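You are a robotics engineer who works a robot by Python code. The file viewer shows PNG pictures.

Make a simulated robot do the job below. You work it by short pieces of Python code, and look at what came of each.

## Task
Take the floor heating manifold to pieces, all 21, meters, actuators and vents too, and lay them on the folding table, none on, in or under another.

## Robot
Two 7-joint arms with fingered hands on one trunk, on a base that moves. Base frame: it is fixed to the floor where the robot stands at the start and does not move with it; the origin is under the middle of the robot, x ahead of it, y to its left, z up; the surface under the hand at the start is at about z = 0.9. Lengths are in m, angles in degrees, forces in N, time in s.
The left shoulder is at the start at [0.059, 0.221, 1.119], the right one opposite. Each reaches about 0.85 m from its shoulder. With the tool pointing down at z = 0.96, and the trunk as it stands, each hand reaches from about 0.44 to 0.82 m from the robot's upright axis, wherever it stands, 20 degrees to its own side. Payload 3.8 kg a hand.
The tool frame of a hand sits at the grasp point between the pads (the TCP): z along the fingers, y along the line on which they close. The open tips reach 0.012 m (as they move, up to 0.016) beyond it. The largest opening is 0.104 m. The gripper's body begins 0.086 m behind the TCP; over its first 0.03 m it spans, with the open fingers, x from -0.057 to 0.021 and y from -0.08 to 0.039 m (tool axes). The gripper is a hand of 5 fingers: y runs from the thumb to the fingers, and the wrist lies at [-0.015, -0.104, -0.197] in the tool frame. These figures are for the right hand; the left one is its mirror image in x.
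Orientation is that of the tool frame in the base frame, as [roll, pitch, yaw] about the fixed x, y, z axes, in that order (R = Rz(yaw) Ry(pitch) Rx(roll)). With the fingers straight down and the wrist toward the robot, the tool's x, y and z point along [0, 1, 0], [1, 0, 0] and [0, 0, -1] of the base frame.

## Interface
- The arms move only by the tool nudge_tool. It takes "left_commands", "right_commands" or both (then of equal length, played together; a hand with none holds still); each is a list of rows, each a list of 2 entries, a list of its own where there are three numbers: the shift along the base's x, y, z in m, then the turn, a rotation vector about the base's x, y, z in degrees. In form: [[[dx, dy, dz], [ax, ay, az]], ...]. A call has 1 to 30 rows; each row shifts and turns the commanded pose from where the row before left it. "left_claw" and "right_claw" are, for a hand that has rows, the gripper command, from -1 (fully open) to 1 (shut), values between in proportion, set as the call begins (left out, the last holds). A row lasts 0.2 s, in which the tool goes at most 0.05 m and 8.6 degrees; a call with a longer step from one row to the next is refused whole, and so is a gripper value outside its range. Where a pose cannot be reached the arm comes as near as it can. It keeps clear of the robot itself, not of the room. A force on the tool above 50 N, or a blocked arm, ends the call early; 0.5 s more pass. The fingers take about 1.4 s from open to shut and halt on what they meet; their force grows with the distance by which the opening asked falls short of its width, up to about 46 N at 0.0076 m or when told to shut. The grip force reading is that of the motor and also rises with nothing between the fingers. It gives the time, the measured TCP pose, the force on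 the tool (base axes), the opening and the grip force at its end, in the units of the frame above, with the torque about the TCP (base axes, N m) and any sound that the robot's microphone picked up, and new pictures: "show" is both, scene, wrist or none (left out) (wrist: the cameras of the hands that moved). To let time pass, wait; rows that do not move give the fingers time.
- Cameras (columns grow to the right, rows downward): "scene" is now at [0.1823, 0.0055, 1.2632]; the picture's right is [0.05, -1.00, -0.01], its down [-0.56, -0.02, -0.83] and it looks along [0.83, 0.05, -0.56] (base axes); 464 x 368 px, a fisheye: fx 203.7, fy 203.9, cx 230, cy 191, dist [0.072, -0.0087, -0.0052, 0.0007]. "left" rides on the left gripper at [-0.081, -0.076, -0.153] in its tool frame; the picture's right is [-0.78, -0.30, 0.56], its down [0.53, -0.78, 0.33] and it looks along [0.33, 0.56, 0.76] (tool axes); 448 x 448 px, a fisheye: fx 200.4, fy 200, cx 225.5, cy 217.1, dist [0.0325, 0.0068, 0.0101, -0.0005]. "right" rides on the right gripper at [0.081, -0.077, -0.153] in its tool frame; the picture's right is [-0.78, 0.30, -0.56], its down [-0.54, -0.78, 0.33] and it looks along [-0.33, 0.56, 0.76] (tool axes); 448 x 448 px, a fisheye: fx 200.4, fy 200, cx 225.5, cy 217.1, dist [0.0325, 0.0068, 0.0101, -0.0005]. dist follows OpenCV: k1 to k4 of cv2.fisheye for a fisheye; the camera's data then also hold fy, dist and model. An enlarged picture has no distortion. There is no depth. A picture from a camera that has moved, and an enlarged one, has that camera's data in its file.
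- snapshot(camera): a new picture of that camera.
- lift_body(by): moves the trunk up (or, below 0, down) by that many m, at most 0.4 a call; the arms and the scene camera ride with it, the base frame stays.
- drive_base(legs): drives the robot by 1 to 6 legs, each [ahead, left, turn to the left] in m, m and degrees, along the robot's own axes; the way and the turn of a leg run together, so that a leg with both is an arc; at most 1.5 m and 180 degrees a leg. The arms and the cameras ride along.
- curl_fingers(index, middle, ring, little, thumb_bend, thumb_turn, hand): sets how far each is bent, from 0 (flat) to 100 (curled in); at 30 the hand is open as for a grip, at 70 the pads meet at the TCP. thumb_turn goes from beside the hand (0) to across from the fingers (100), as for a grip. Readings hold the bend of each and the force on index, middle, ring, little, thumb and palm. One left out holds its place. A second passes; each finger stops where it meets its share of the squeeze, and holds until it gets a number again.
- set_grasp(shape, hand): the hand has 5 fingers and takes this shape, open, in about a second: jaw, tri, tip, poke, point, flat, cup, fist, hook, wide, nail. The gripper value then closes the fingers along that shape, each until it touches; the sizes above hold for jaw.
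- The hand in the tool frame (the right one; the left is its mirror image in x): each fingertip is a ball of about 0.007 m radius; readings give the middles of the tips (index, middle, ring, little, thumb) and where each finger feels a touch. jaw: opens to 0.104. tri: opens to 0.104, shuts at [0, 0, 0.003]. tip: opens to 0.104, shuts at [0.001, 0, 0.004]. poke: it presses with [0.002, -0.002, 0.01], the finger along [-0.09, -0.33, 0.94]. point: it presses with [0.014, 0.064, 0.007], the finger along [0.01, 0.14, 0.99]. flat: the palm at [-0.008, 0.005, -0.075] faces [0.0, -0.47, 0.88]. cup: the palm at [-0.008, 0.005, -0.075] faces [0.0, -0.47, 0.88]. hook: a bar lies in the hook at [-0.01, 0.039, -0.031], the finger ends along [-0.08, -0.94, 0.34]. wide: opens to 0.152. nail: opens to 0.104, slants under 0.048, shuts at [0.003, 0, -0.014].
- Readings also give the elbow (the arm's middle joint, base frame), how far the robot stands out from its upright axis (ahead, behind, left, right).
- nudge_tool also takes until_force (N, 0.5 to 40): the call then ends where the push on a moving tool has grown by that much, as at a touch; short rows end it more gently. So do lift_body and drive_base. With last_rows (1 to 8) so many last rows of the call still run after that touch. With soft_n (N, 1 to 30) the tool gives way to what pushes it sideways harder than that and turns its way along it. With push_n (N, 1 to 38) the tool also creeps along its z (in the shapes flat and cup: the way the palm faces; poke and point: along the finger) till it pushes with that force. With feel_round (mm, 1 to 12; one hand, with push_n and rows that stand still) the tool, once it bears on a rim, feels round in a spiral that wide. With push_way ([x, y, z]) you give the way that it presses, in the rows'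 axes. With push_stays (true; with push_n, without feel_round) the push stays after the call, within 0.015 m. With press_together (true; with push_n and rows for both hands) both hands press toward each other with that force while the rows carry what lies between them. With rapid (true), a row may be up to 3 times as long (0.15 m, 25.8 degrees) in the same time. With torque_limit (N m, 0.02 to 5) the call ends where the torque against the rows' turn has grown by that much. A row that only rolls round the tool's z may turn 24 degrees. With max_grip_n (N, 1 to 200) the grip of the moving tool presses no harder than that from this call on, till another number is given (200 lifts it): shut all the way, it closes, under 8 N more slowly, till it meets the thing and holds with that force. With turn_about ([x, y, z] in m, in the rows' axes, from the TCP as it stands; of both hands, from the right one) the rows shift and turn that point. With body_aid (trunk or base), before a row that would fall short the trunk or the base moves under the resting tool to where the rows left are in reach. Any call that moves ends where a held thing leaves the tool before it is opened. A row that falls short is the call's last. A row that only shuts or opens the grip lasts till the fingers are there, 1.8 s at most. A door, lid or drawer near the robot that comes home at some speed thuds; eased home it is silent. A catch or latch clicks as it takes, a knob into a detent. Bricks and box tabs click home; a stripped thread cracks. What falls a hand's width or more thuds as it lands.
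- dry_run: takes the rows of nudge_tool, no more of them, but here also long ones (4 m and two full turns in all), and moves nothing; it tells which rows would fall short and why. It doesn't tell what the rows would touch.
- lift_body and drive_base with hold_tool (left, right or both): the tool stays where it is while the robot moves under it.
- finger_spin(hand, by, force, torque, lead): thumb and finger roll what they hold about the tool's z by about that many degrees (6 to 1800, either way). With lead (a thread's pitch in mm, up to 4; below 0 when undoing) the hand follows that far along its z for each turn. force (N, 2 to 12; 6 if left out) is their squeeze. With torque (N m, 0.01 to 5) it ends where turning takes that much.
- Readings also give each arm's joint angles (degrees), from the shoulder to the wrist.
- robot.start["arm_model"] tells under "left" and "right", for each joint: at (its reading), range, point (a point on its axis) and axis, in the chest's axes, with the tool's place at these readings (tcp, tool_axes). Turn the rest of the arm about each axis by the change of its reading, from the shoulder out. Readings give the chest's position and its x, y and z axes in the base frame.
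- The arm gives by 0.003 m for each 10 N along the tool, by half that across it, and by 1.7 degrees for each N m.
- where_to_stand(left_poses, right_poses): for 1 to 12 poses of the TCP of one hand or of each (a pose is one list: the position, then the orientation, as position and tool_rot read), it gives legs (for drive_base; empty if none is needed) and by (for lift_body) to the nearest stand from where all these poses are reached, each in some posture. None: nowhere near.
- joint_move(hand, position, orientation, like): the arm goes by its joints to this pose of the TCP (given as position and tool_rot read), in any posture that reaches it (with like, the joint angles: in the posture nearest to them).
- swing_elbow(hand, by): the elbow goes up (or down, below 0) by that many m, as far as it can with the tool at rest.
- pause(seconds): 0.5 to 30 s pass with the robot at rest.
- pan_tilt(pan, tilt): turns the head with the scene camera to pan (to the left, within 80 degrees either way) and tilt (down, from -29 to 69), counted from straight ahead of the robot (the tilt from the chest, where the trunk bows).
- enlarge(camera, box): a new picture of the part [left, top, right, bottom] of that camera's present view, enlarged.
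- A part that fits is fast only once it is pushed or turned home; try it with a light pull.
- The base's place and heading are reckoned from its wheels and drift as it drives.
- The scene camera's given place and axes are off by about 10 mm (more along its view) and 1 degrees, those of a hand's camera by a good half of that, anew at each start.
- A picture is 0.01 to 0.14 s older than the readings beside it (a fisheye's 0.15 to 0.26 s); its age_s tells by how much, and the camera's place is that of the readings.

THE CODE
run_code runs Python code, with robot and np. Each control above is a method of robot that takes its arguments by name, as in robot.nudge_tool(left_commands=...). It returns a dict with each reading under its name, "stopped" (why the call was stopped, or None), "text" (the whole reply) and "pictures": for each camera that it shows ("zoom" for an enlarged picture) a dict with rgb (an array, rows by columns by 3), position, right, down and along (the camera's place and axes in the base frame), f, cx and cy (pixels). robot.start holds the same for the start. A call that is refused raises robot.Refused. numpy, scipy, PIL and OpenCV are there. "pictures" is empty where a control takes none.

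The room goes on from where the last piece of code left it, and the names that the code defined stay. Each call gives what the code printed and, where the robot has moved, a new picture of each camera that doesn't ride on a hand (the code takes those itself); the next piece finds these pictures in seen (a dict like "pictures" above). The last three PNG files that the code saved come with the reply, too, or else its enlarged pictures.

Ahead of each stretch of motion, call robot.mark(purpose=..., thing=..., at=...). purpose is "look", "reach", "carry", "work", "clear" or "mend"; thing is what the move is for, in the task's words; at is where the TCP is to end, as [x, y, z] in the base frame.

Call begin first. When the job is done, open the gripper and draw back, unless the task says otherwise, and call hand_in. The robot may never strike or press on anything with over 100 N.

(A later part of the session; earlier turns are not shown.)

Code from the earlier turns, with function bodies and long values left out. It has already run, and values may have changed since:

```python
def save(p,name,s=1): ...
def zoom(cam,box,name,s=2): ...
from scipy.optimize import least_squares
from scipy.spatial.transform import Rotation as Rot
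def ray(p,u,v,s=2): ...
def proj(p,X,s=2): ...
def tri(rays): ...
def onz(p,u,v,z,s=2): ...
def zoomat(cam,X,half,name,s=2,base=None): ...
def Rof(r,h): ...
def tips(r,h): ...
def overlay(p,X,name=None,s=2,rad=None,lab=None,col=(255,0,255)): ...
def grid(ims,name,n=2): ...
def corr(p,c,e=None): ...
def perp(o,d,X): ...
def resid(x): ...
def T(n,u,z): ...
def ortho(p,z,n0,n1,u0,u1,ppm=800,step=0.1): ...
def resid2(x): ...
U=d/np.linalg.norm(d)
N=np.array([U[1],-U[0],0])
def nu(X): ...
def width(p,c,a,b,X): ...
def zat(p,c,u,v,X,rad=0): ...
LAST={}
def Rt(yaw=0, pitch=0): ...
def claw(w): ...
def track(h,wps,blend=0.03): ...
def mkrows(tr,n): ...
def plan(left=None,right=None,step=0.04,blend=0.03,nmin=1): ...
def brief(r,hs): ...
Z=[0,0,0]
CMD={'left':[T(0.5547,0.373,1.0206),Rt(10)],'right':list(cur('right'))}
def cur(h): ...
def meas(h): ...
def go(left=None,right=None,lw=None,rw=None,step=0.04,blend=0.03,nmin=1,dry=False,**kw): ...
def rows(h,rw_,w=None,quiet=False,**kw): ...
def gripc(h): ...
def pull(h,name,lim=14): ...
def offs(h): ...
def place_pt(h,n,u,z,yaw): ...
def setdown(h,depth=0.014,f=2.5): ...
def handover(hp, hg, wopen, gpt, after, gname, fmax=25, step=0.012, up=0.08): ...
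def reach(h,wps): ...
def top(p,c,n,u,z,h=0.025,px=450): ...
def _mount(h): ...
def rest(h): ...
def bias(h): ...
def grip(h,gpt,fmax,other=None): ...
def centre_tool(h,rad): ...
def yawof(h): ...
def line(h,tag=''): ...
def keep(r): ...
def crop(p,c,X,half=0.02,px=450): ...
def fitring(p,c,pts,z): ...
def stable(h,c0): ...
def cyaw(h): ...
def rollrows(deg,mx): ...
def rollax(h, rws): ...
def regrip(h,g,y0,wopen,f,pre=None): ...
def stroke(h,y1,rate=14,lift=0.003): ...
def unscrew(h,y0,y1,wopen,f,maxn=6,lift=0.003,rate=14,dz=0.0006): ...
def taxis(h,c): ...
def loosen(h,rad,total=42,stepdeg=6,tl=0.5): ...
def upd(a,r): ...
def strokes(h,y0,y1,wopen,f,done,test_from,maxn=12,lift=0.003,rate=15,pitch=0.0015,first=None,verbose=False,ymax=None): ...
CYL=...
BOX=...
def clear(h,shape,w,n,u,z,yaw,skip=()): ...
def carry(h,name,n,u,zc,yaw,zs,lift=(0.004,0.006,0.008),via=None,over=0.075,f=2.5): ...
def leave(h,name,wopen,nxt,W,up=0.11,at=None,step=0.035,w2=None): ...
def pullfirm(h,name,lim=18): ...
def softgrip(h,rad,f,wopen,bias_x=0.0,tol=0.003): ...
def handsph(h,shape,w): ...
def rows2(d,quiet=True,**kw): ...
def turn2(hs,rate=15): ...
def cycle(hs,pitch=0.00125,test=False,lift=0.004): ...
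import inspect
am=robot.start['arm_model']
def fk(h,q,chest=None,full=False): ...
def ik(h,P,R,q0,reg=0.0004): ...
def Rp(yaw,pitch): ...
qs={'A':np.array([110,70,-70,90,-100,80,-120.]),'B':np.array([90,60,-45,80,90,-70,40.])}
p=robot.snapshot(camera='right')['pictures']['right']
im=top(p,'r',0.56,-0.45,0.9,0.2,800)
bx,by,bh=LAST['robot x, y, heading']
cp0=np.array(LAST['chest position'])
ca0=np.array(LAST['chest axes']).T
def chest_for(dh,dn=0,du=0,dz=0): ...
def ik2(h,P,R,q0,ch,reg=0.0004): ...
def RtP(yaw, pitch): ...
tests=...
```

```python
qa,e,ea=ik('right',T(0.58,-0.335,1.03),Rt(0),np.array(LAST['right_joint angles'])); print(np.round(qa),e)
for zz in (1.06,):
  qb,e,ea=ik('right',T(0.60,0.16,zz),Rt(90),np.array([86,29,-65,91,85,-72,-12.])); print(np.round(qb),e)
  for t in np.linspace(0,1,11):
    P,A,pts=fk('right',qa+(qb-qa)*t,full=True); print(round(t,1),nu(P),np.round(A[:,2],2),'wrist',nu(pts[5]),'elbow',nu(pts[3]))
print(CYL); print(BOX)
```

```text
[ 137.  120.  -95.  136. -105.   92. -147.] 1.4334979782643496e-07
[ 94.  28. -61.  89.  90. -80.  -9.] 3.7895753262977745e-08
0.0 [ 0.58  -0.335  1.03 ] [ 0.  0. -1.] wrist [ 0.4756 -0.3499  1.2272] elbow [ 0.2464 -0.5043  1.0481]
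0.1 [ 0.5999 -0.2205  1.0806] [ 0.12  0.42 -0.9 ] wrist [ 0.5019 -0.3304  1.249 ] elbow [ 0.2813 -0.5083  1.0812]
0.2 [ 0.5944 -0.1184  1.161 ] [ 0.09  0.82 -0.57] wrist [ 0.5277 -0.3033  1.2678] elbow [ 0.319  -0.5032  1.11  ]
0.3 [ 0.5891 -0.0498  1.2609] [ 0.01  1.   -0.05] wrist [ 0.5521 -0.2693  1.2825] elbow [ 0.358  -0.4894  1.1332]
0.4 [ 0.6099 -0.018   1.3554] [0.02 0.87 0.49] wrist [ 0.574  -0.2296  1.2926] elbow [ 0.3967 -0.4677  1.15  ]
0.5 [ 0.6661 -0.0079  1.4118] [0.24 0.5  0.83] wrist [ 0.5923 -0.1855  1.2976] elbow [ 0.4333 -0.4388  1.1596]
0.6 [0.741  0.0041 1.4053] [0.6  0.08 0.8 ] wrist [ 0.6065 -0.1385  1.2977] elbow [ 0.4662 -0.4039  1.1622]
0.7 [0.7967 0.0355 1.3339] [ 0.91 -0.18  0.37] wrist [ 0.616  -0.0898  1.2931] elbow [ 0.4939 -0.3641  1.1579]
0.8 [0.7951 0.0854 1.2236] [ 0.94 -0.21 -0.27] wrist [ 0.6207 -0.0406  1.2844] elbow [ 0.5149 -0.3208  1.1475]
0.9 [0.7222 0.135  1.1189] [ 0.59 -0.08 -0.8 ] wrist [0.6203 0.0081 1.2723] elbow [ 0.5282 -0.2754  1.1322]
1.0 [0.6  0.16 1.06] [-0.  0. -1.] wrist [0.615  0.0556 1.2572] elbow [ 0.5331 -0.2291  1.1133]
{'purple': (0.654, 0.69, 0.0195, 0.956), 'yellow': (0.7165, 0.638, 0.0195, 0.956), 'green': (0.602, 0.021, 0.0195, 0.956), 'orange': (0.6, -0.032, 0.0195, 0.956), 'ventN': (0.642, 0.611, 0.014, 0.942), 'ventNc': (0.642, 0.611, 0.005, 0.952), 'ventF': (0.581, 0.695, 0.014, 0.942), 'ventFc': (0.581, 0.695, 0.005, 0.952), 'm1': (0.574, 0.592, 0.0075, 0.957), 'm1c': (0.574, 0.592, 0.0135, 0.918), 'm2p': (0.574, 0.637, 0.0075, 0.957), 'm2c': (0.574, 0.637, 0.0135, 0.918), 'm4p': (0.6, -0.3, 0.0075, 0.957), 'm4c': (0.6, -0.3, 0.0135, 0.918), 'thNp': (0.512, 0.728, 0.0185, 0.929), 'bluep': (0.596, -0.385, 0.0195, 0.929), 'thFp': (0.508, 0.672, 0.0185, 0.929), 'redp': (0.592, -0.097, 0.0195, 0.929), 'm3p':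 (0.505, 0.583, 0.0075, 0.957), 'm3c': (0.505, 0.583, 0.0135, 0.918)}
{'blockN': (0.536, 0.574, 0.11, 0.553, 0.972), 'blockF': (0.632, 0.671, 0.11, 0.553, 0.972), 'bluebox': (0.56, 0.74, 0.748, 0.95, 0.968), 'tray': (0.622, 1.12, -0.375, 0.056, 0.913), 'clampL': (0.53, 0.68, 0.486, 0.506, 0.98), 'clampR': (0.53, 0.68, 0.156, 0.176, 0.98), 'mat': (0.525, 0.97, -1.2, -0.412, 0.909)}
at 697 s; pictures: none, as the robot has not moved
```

```python
robot.mark(purpose='clear',thing='knobs',at=list(cur('left')[0]+[0,0,0.11]))
r=rows2({'left':[(Z,Z)]*3,'right':[(Z,Z)]*3},w=0.038)
line('left');line('right')
robot.mark(purpose='reach',thing='clamp',at=list(T(0.602,0.4985,0.977)))
pl=cur('left')[0]; pr=cur('right')[0]
WL=[(pl+[0,0,0.11],None),(T(0.602,0.4985,1.03),Rt(90))]
WR=[(pr+[0,0,0.11],None),(T(0.58,-0.25,1.07),Rt(15))]
if go(left=WL,right=WR,dry=True): r=go(left=WL,right=WR,step=0.035,blend=0.02)
print(LAST['right_joint angles'])
def eul(R): return [float(v) for v in Rot.from_matrix(R).as_euler('xyz',degrees=True)]
z=zoomat('left',T(0.602,0.4985,0.975),110,'a.png')
z=zoomat('right',T(0.58,-0.335,0.91),110,'b.png')
```

```text
t=699.2 None [0.5002 0.6323 0.9187] yaw -8.3 F [-0.1, -0.6, 0.1] Tz -0.01 w 0.0379 [0.0, 0.0, 0.0, 0.0, 0.0] [-0.0096  0.0254  0.0093  0.0262  0.0001 -0.0271] 
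 t=699.2 None [ 0.5787 -0.3363  0.9153] yaw -0.3 F [-0.3, 0.4, -0.2] Tz 0.0 w 0.0389 [0.0, 0.0, 0.0, 0.0, 0.1] [ 0.0087  0.0256 -0.0082  0.0261  0.0003 -0.0261] 
['every row is in reach']
t=703.7 stop=None
  left nuz=[0.6033 0.4987 1.0309] yaw=89.9 F=[0.5, 0.5, -1.0] T=[0.0, 0.02, 0.01] w=0.0379 gf=0.2 ff=[0.0, 0.0, 0.1, 0.1, 0.0, 0.1]
  right nuz=[ 0.5802 -0.2509  1.0689] yaw=14.6 F=[-1.1, 0.0, 0.6] T=[0.01, 0.02, -0.01] w=0.0394 gf=0.1 ff=[0.1, 0.0, 0.0, 0.0, 0.1, 0.0]
  left joints allow a turn about the tool's z of: [140.0, -30.0] | right joints allow a turn about the tool's z of: [40.0, -20.0]
[138.8, 106.8, -93.3, 135.5, -94.3, 91.6, -146.0]
at 704 s; pictures: scene, a.png, b.png
```

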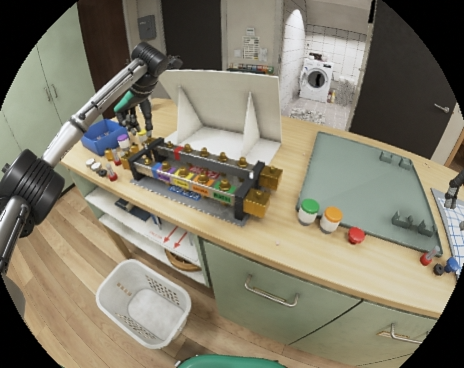

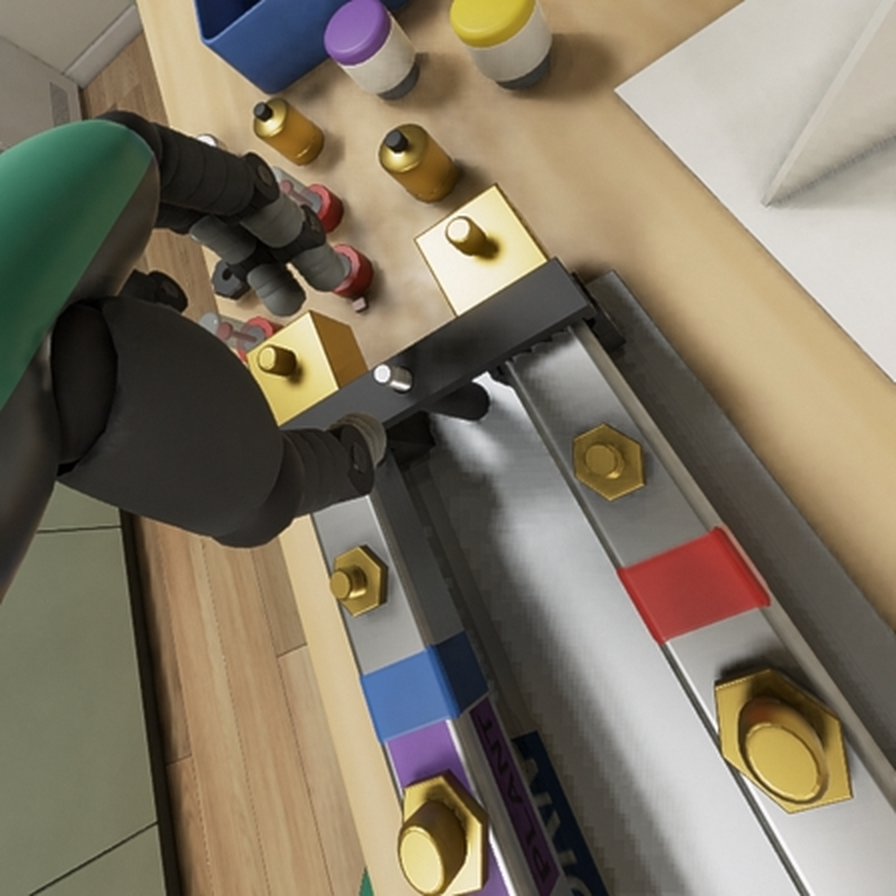

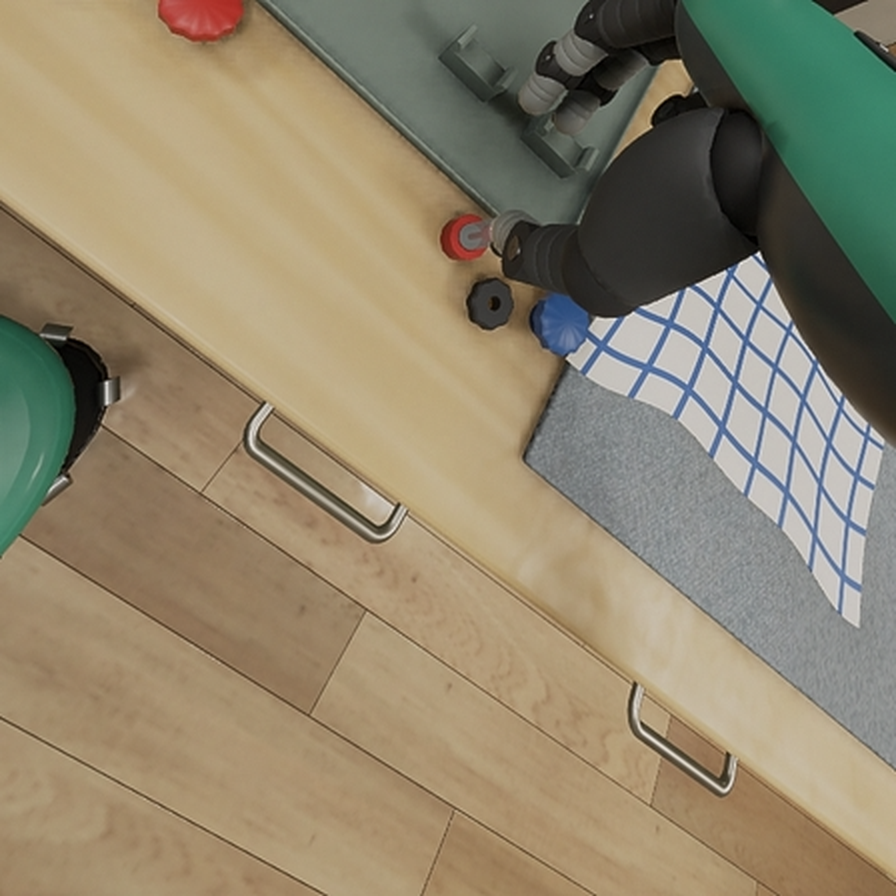

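```python
zr=zoomat('right',T(0.55,-0.40,0.9),110,None)
im=ortho(corr(zr,'r'),0.9,0.44,0.68,-0.64,-0.16,ppm=2000,step=0.02); im.save('a.png')
zl=zoomat('left',T(0.602,0.4985,0.975),70,None)
im=ortho(corr(zl,'l'),0.978,0.52,0.69,0.44,0.57,ppm=5000,step=0.01); im.save('b.png')
for h,n,u in (('left',0.603,0.4985),('right',0.607,0.167)):
    print(clear(h,'tri',0.038,n,u,0.977,90,skip=('clampL','clampR')))
```

```text
[('blockF', 13), ('blockN', 13), ('m1', 53)]
[('blockF', 9), ('blockN', 17), ('green', 82)]
at 704 s; pictures: a.png, b.png
```

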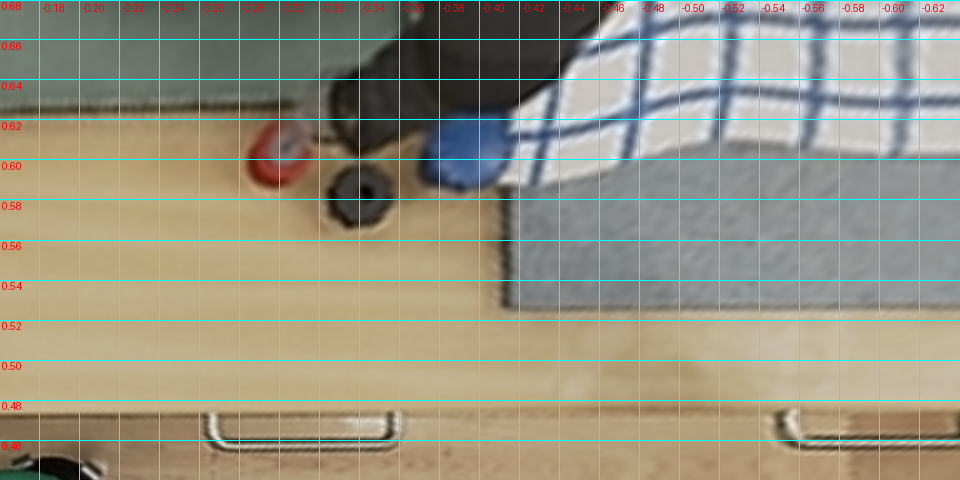

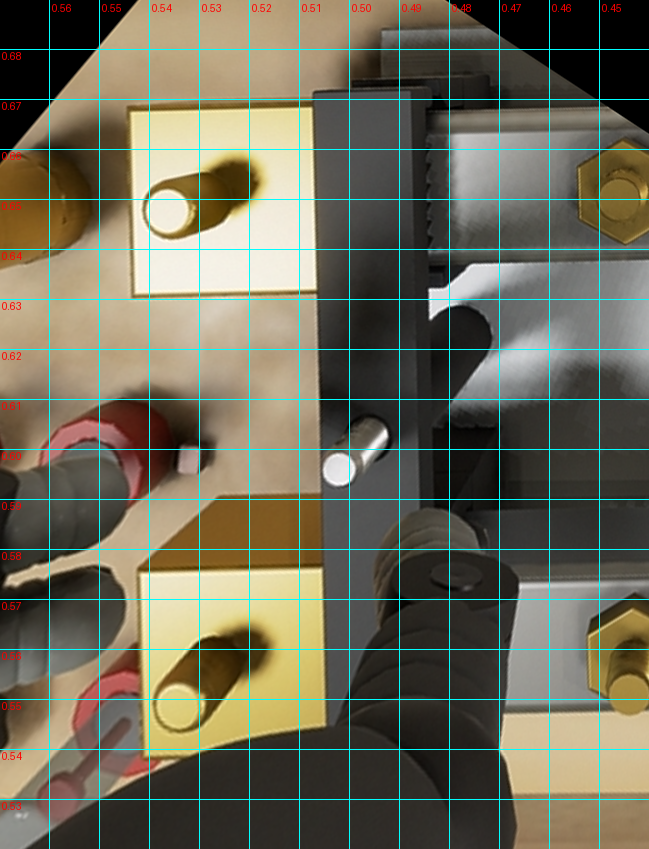

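```python
robot.mark(purpose='reach',thing='clamp',at=list(T(0.607,0.167,0.977)))
P=T(0.60,0.09,1.08); R=Rt(90)
qb,e,ea=ik('right',P,R,np.array([90,28,-62,90,88,-76,-10.])); print(np.round(qb),e)
try:
    r=keep(robot.joint_move(hand='right',position=[float(v) for v in P],orientation=eul(R),like=[float(v) for v in qb])); brief(r,['right']); print(r['right_joint angles'])
    CMD['right']=[P.copy(),R.copy()]
except robot.Refused as ex: print('refused',ex)
```

```text
[ 93.  39. -56.  98.  96. -84. -11.] 6.866018712114191e-08
t=709.2 stop=None
  right nuz=[0.6003 0.0884 1.079 ] yaw=89.6 F=[0.8, -0.2, 0.1] T=[-0.01, 0.01, 0.01] w=0.0395 gf=0.1 ff=[0.0, 0.0, 0.1, 0.0, 0.0, 0.0]
[91.3, 38.0, -53.8, 97.5, 94.2, -85.2, -10.4]
at 709 s; pictures: scene
```

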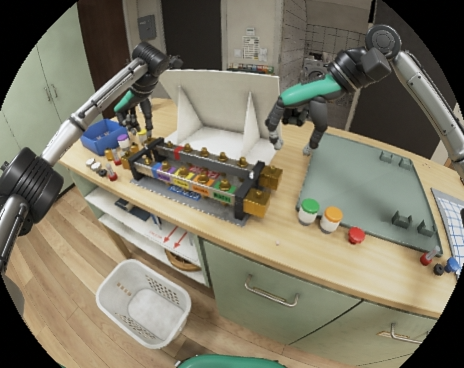

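```python
zr=zoomat('right',T(0.607,0.167,0.975),70,'a.png')
im=ortho(corr(zr,'r'),0.978,0.52,0.69,0.09,0.23,ppm=5000,step=0.01); im.save('b.png')
zr=zoomat('right',T(0.75,0.11,0.9),200,None)
im=ortho(corr(robot.snapshot(camera='right')['pictures']['right'],'r'),0.9,0.46,1.06,-0.1,0.3,ppm=1500,step=0.05); im.save('c.png')
```

```text
at 709 s; pictures: a.png, b.png, c.png
```

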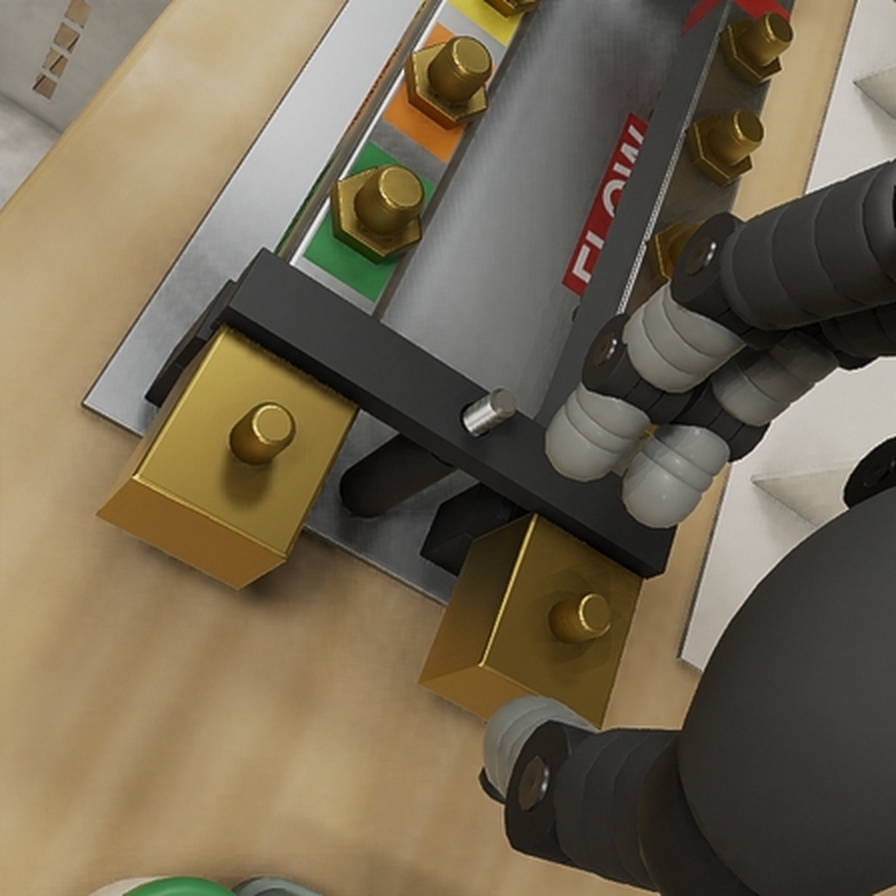

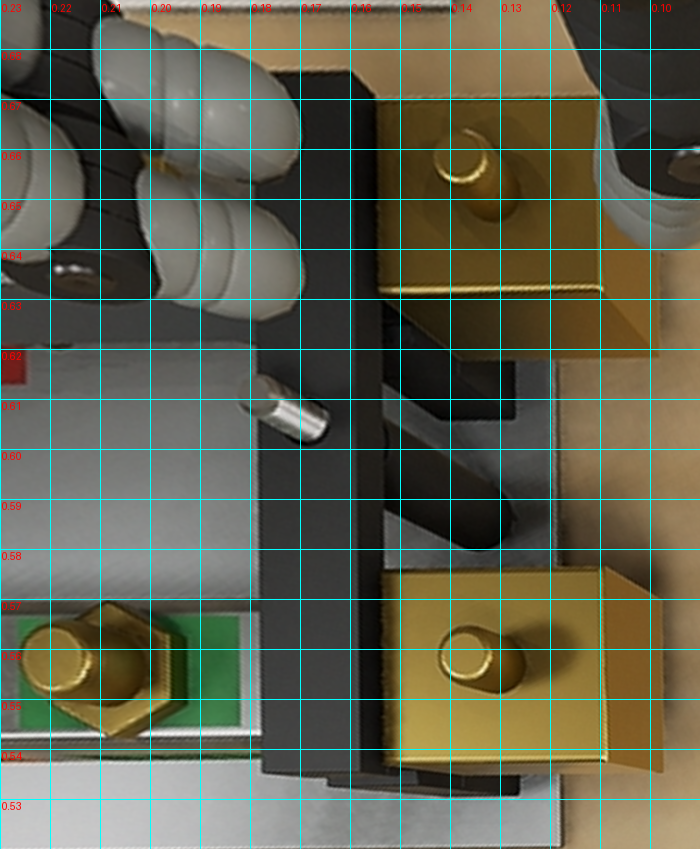

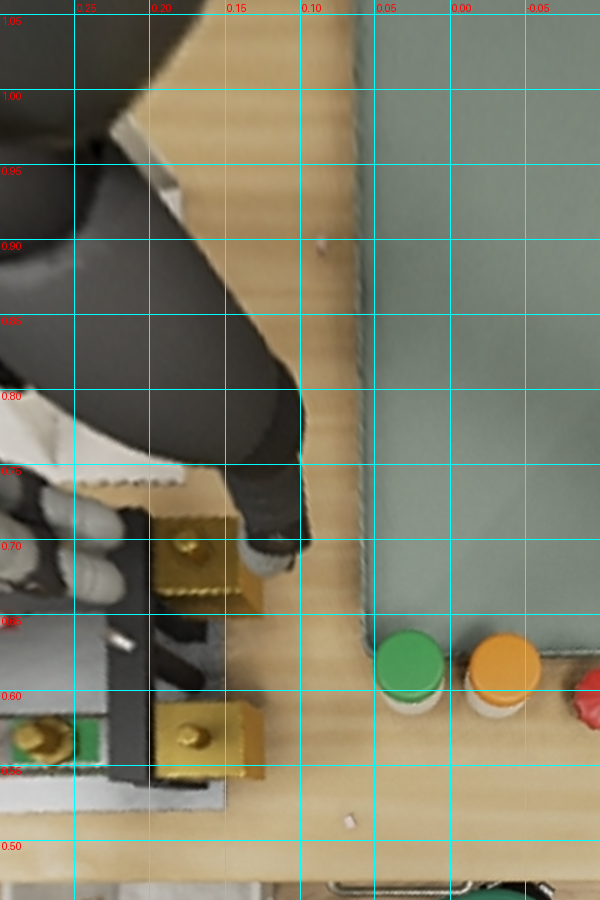

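```python
WL=[(T(0.603,0.4982,0.9765),Rt(90))]
WR=[(T(0.6055,0.169,1.035),Rt(90)),(T(0.6055,0.169,0.9785),Rt(90))]
if go(left=WL,right=WR,dry=True):
    r=go(left=WL,right=WR,step=0.02,blend=0.02)
    if not r['stopped']:
        r=rows2({'left':[(Z,Z)]*4,'right':[(Z,Z)]*4},w=0,max_grip_n=10)
        line('left');line('right')
        print(tips(LAST,'left')[[0,1,4],2],tips(LAST,'right')[[0,1,4],2])
zoomat('left',T(0.602,0.4985,0.975),60,'a.png'); zoomat('right',T(0.607,0.167,0.975),60,'b.png')
```

```text
['every row is in reach']
t=711.4 stop=None
  left nuz=[0.6044 0.4989 0.9771] yaw=89.8 F=[-0.1, -0.7, 0.2] T=[0.02, 0.01, 0.06] w=0.0379 gf=0.0 ff=[0.1, 0.0, 0.0, 0.1, 0.1, 0.0]
  right nuz=[0.6065 0.1699 0.9769] yaw=89.8 F=[-0.2, -0.6, 0.6] T=[0.01, 0.03, 0.01] w=0.0395 gf=0.1 ff=[0.0, 0.0, 0.1, 0.0, 0.0, 0.0]
  left joints allow a turn about the tool's z of: [140.0, -40.0] | right joints allow a turn about the tool's z of: [180.0, -80.0]
 t=713.5 None [0.6044 0.4989 0.9772] yaw 89.8 F [1.0, 0.4, -1.1] Tz -0.01 w 0.0154 [4.2, 5.2, 0.0, 0.0, 9.3] [-0.0089  0.0137  0.0092  0.0131 -0.0003 -0.0164] 
 t=713.5 None [0.6068 0.1701 0.9765] yaw 89.8 F [-0.2, 1.0, 1.3] Tz 0.03 w 0.0137 [5.0, 5.1, 0.0, 0.0, 10.1] [ 0.0081  0.0127 -0.0084  0.013   0.0002 -0.0169] 
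[0.9739 0.9737 0.9745] [0.9724 0.9731 0.973 ]
at 713 s; pictures: scene, a.png, b.png
```

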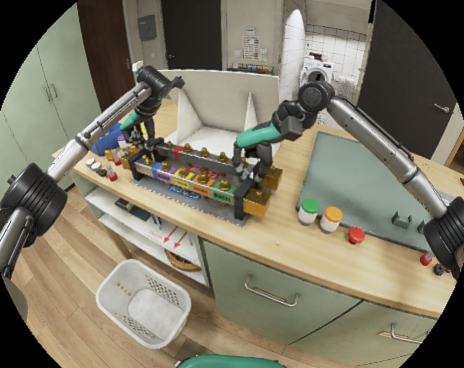

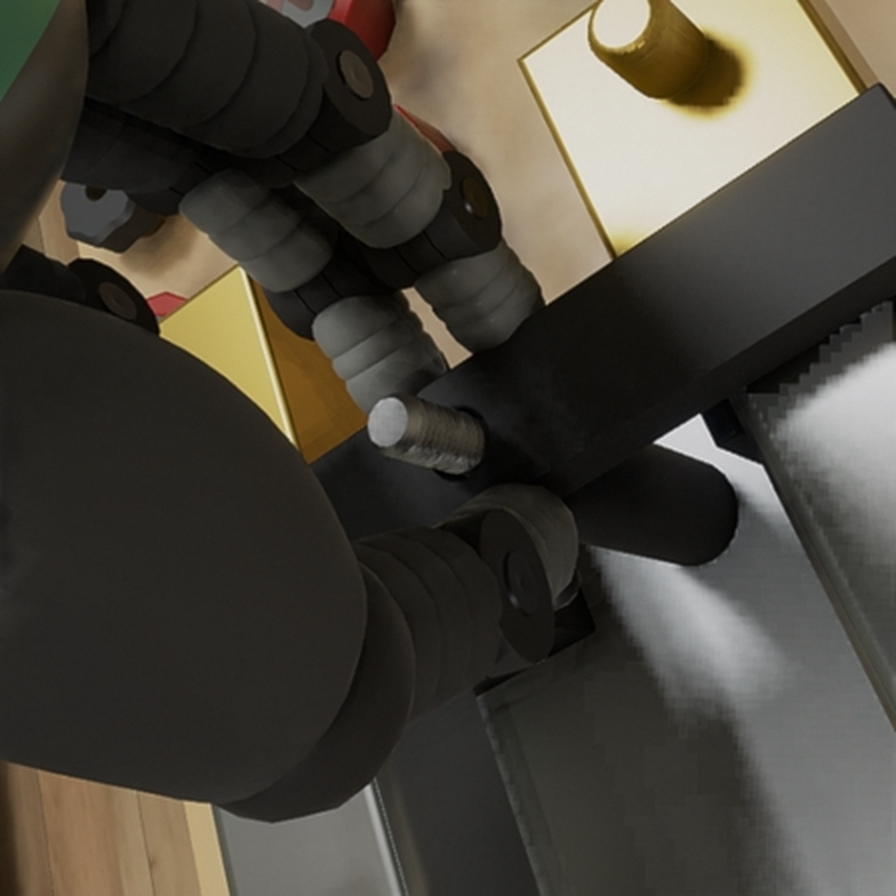

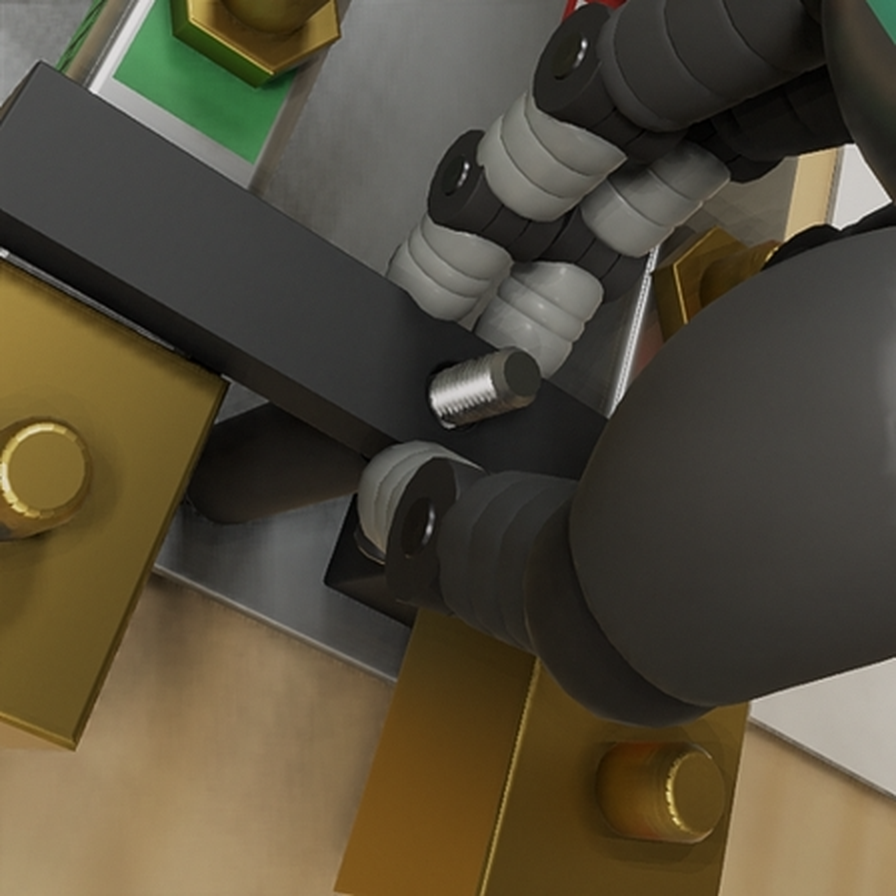

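```python
robot.mark(purpose='carry',thing='clamps',at=list(T(0.587,-0.205,0.91)))
r=rows2({'left':[([0,0,0.004],Z)]*7,'right':[([0,0,0.004],Z)]*7},until_force=9)
line('left');line('right')
zoomat('left',T(0.602,0.4985,0.995),80,'a.png'); zoomat('right',T(0.607,0.167,0.995),80,'b.png')
```

```text
t=715.3 None [0.6048 0.4982 1.0047] yaw 89.7 F [0.6, -0.1, 0.4] Tz 0.02 w 0.0153 [4.3, 5.1, 0.1, 0.0, 9.2] [-0.0089  0.0137  0.0092  0.0131 -0.0003 -0.0164] 
 t=715.3 None [0.6056 0.1683 1.0074] yaw 89.8 F [-0.3, 0.9, -0.7] Tz 0.0 w 0.0136 [4.9, 5.1, 0.0, 0.0, 10.0] [ 0.0081  0.0127 -0.0084  0.013   0.0002 -0.0169]
at 715 s; pictures: scene, a.png, b.png
```

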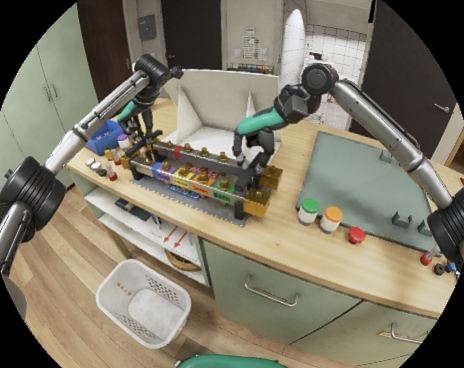

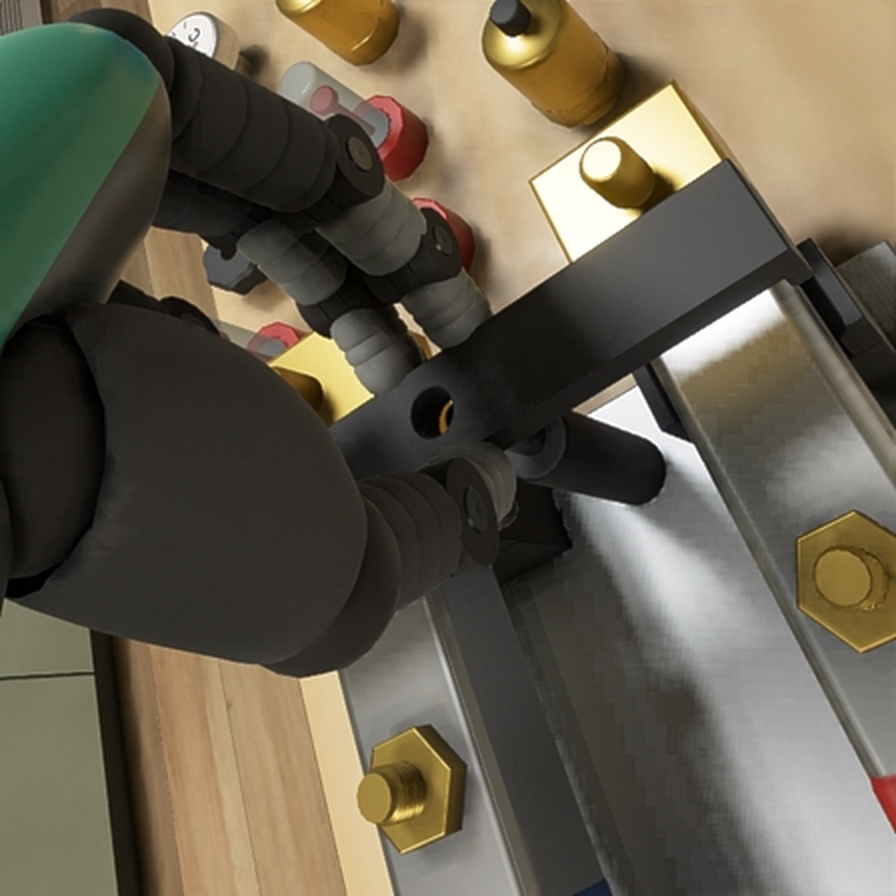

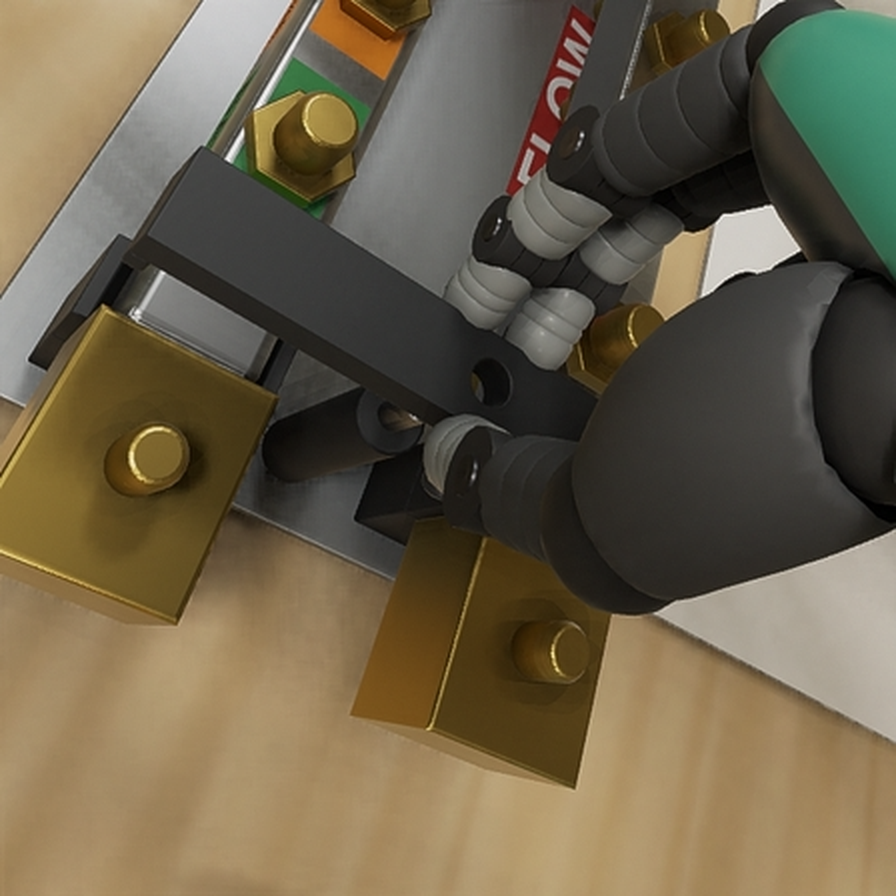

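```python
DH=-24.0
def pre(P):
    b=np.array([bx,by,0]); return b+Rot.from_euler('z',-DH,degrees=True).as_matrix()@(P-b)
pl=cur('left')[0]; pr=cur('right')[0]
WL=[(pl+[0,0,0.04],None),(pre(T(0.575,-0.17,1.04)),Rt(-DH))]
WR=[(pr+[0,0,0.04],None),(pre(T(0.505,-0.50,1.04)),Rt(-DH))]
print(nu(WL[1][0]),nu(WR[1][0]))
if go(left=WL,right=WR,dry=True):
    r=go(left=WL,right=WR,step=0.04,blend=0.025)
    if not r['stopped']:
        r=keep(robot.drive_base(legs=[[0,0,DH]])); brief(r,['left','right']); print(r['robot x, y, heading'])
        for h in ('left','right'): CMD[h]=list(meas(h))
        print(LAST['left_joint angles'],LAST['right_joint angles'])
        zr=zoomat('right',T(0.55,-0.45,0.9),130,None)
        ortho(corr(zr,'r'),0.9,0.44,0.68,-0.64,-0.16,ppm=2000,step=0.02).save('a.png')
        zl=zoomat('left',T(0.57,-0.2,0.9),130,None)
        ortho(corr(zl,'l'),0.9,0.44,0.68,-0.44,0.04,ppm=2000,step=0.02).save('b.png')
```

```text
[0.5907 0.033  1.04  ] [ 0.661  -0.2969  1.04  ]
['every row is in reach']
t=718.7 stop=None
  left nuz=[0.5935 0.0334 1.0381] yaw=23.9 F=[0.0, 0.6, -0.5] T=[0.02, -0.02, 0.0] w=0.0153 gf=9.8 ff=[4.1, 5.0, 0.1, 0.1, 9.2, 0.1]
  right nuz=[ 0.6617 -0.2999  1.0425] yaw=24.0 F=[-0.5, 0.1, -0.9] T=[-0.01, -0.03, -0.03] w=0.0133 gf=10.6 ff=[4.9, 5.7, 0.0, 0.0, 10.7, 0.0]
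  left_touch: [[-0.009, 0.0092, 0.0043], [0.0091, 0.0079, 0.0041], -, -, [0.0, -0.0111, 0.0032]] | right_touch: [[0.0087, 0.0072, 0.0041], [-0.0084, 0.0074, 0.0036], -, -, [-0.0013, -0.0125, 0.0029]] | left joints allow a turn about the tool's z of: [160.0, -70.0] | right joints allow a turn about the tool's z of: [70.0, -100.0]
t=720.6 stop=None
  left nuz=[ 0.5765 -0.1712  1.0371] yaw=-0.2 F=[-0.1, 0.4, -0.5] T=[0.01, -0.01, 0.02] w=0.0153 gf=9.7 ff=[4.0, 4.8, 0.0, 0.0, 9.0, 0.0]
  right nuz=[ 0.5047 -0.5031  1.0414] yaw=-0.1 F=[-0.1, 0.6, -1.0] T=[0.01, 0.01, 0.0] w=0.0142 gf=10.0 ff=[5.3, 4.9, 0.0, 0.1, 10.0, 0.0]
  left_touch: [[-0.0092, 0.0084, 0.0036], [0.0091, 0.0076, 0.0041], -, -, [-0.0001, -0.0105, 0.0029]] | right_touch: [[0.0094, 0.0081, 0.0041], [-0.0089, 0.0077, 0.0049], -, -, [-0.0003, -0.0123, 0.0032]]
[0.0855, -0.0672, -22.1]
[110.7, 5.9, -81.7, 94.6, 64.2, -98.7, 87.5] [78.0, 108.3, -52.3, 116.8, 97.9, -65.4, 10.0]
at 721 s; pictures: scene, a.png, b.png
```

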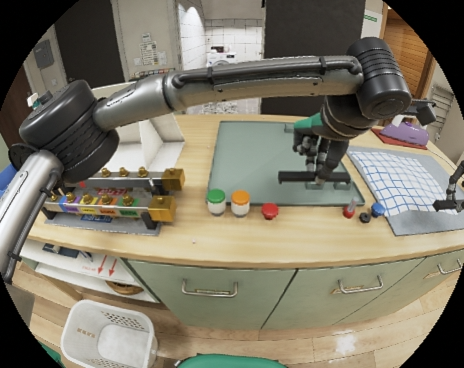

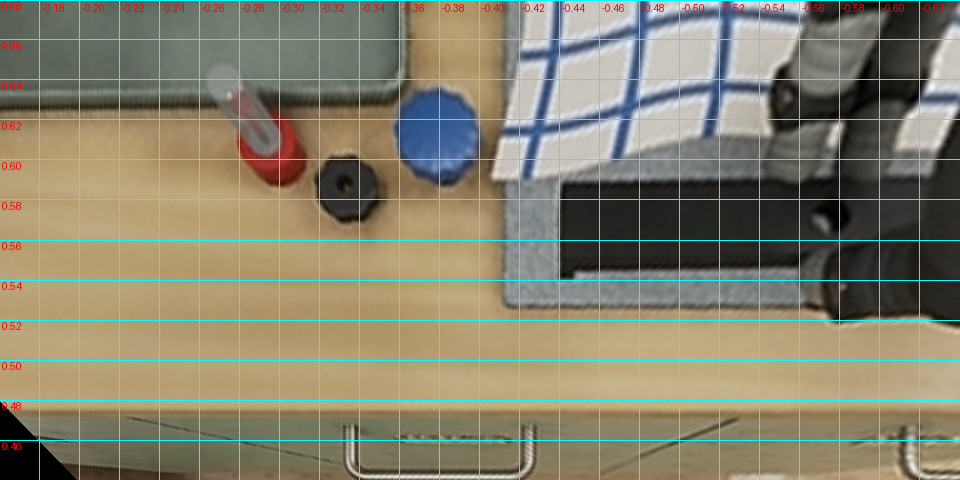

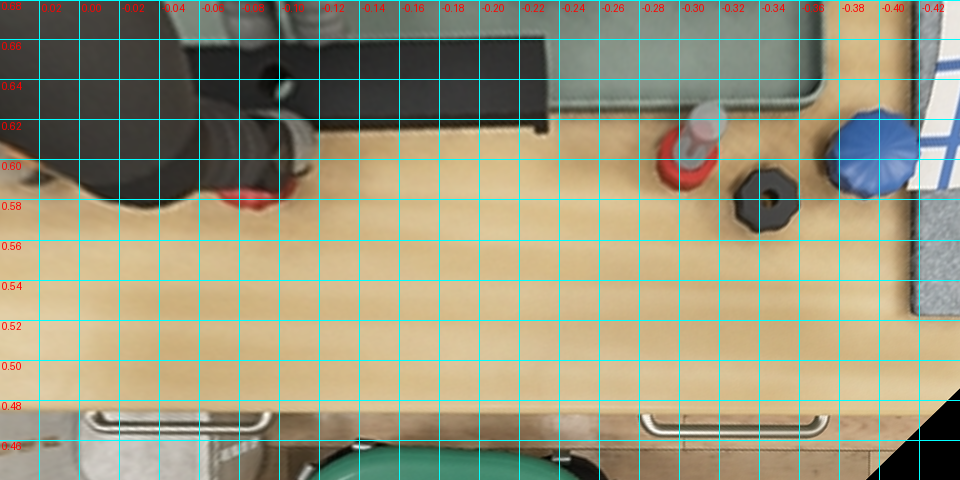

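```python
WL=[(T(0.590,-0.202,0.975),Rt(0)),(T(0.590,-0.202,0.926),Rt(0))]
WR=[(T(0.499,-0.51,0.975),Rt(0)),(T(0.499,-0.51,0.926),Rt(0))]
if go(left=WL,right=WR,dry=True):
    r=go(left=WL,right=WR,step=0.025,blend=0.02)
    zr=zoomat('right',T(0.50,-0.49,0.91),130,'a.png')
    zl=zoomat('left',T(0.59,-0.21,0.91),130,'b.png')
```

```text
['every row is in reach']
t=722.2 stop=None
  left nuz=[ 0.5914 -0.2039  0.9281] yaw=-0.2 F=[-0.5, 0.2, -0.2] T=[0.02, 0.02, -0.02] w=0.0153 gf=10.2 ff=[4.1, 4.9, 0.1, 0.1, 9.0, 0.0]
  right nuz=[ 0.4981 -0.5079  0.927 ] yaw=-0.1 F=[0.5, 0.5, -0.4] T=[-0.03, -0.03, 0.0] w=0.0142 gf=10.0 ff=[5.0, 4.6, 0.0, 0.1, 9.7, 0.1]
  left_touch: [[-0.008, 0.0088, 0.004], [0.009, 0.0087, 0.0041], -, -, [0.0001, -0.0103, 0.003]] | right_touch: [[0.0091, 0.0077, 0.0041], [-0.0088, 0.0087, 0.0036], -, -, [-0.0003, -0.0119, 0.0033]] | left joints allow a turn about the tool's z of: [150.0, -60.0] | right joints allow a turn about the tool's z of: [100.0, -180.0]
at 722 s; pictures: scene, a.png, b.png
```

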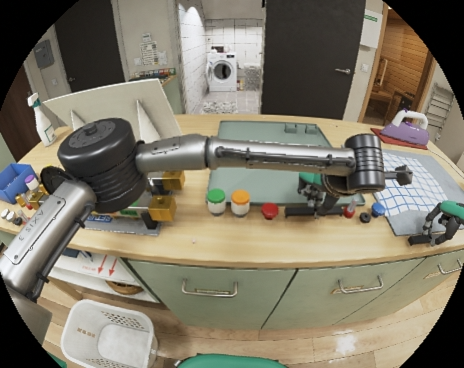

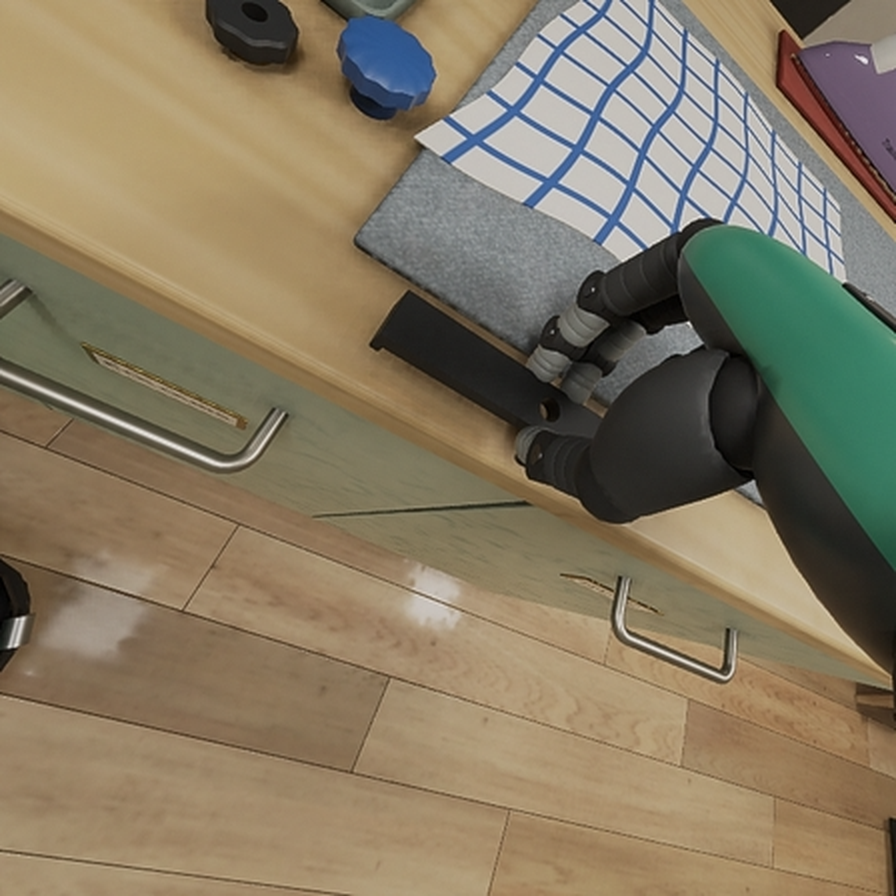

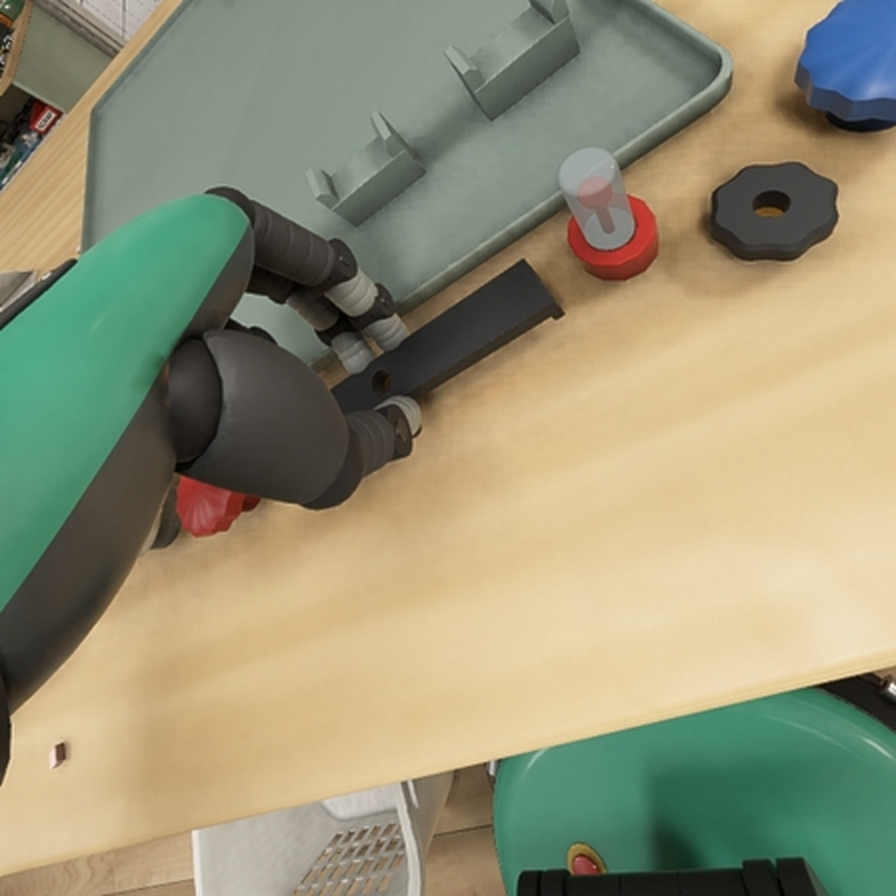

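```python
a=setdown('left',0.022,2.5); b=setdown('right',0.022,2.5)
line('left');line('right')
zr=zoomat('right',T(0.50,-0.49,0.91),80,'a.png')
zl=zoomat('left',T(0.59,-0.23,0.91),80,'b.png')
```

```text
down left [ 0.5908 -0.2037  0.9176] touch [-1.1, -0.8, 0.7] [ 0.5894 -0.2081  0.9145]
  down right [ 0.4978 -0.5087  0.9157] touch [0.0, 0.1, 0.5] [ 0.4952 -0.5051  0.9123]
 t=726.1 stopped in row 7 (right hand): the force on the tool changed by as muc [ 0.5907 -0.2037  0.9176] yaw -0.2 F [-0.2, 0.1, 0.0] Tz -0.01 w 0.0155 [4.3, 5.0, 0.0, 0.1, 9.1] [-0.0086  0.0136  0.0092  0.0131 -0.0003 -0.0164] 
 t=726.1 stopped in row 7 (right hand): the force on the tool changed by as muc [ 0.4978 -0.5087  0.9157] yaw -0.1 F [0.0, 0.1, 0.5] Tz 0.04 w 0.0157 [4.8, 5.7, 0.0, 0.1, 10.3] [ 0.0082  0.0122 -0.0084  0.013  -0.0011 -0.0174]
at 726 s; pictures: scene, a.png, b.png
```

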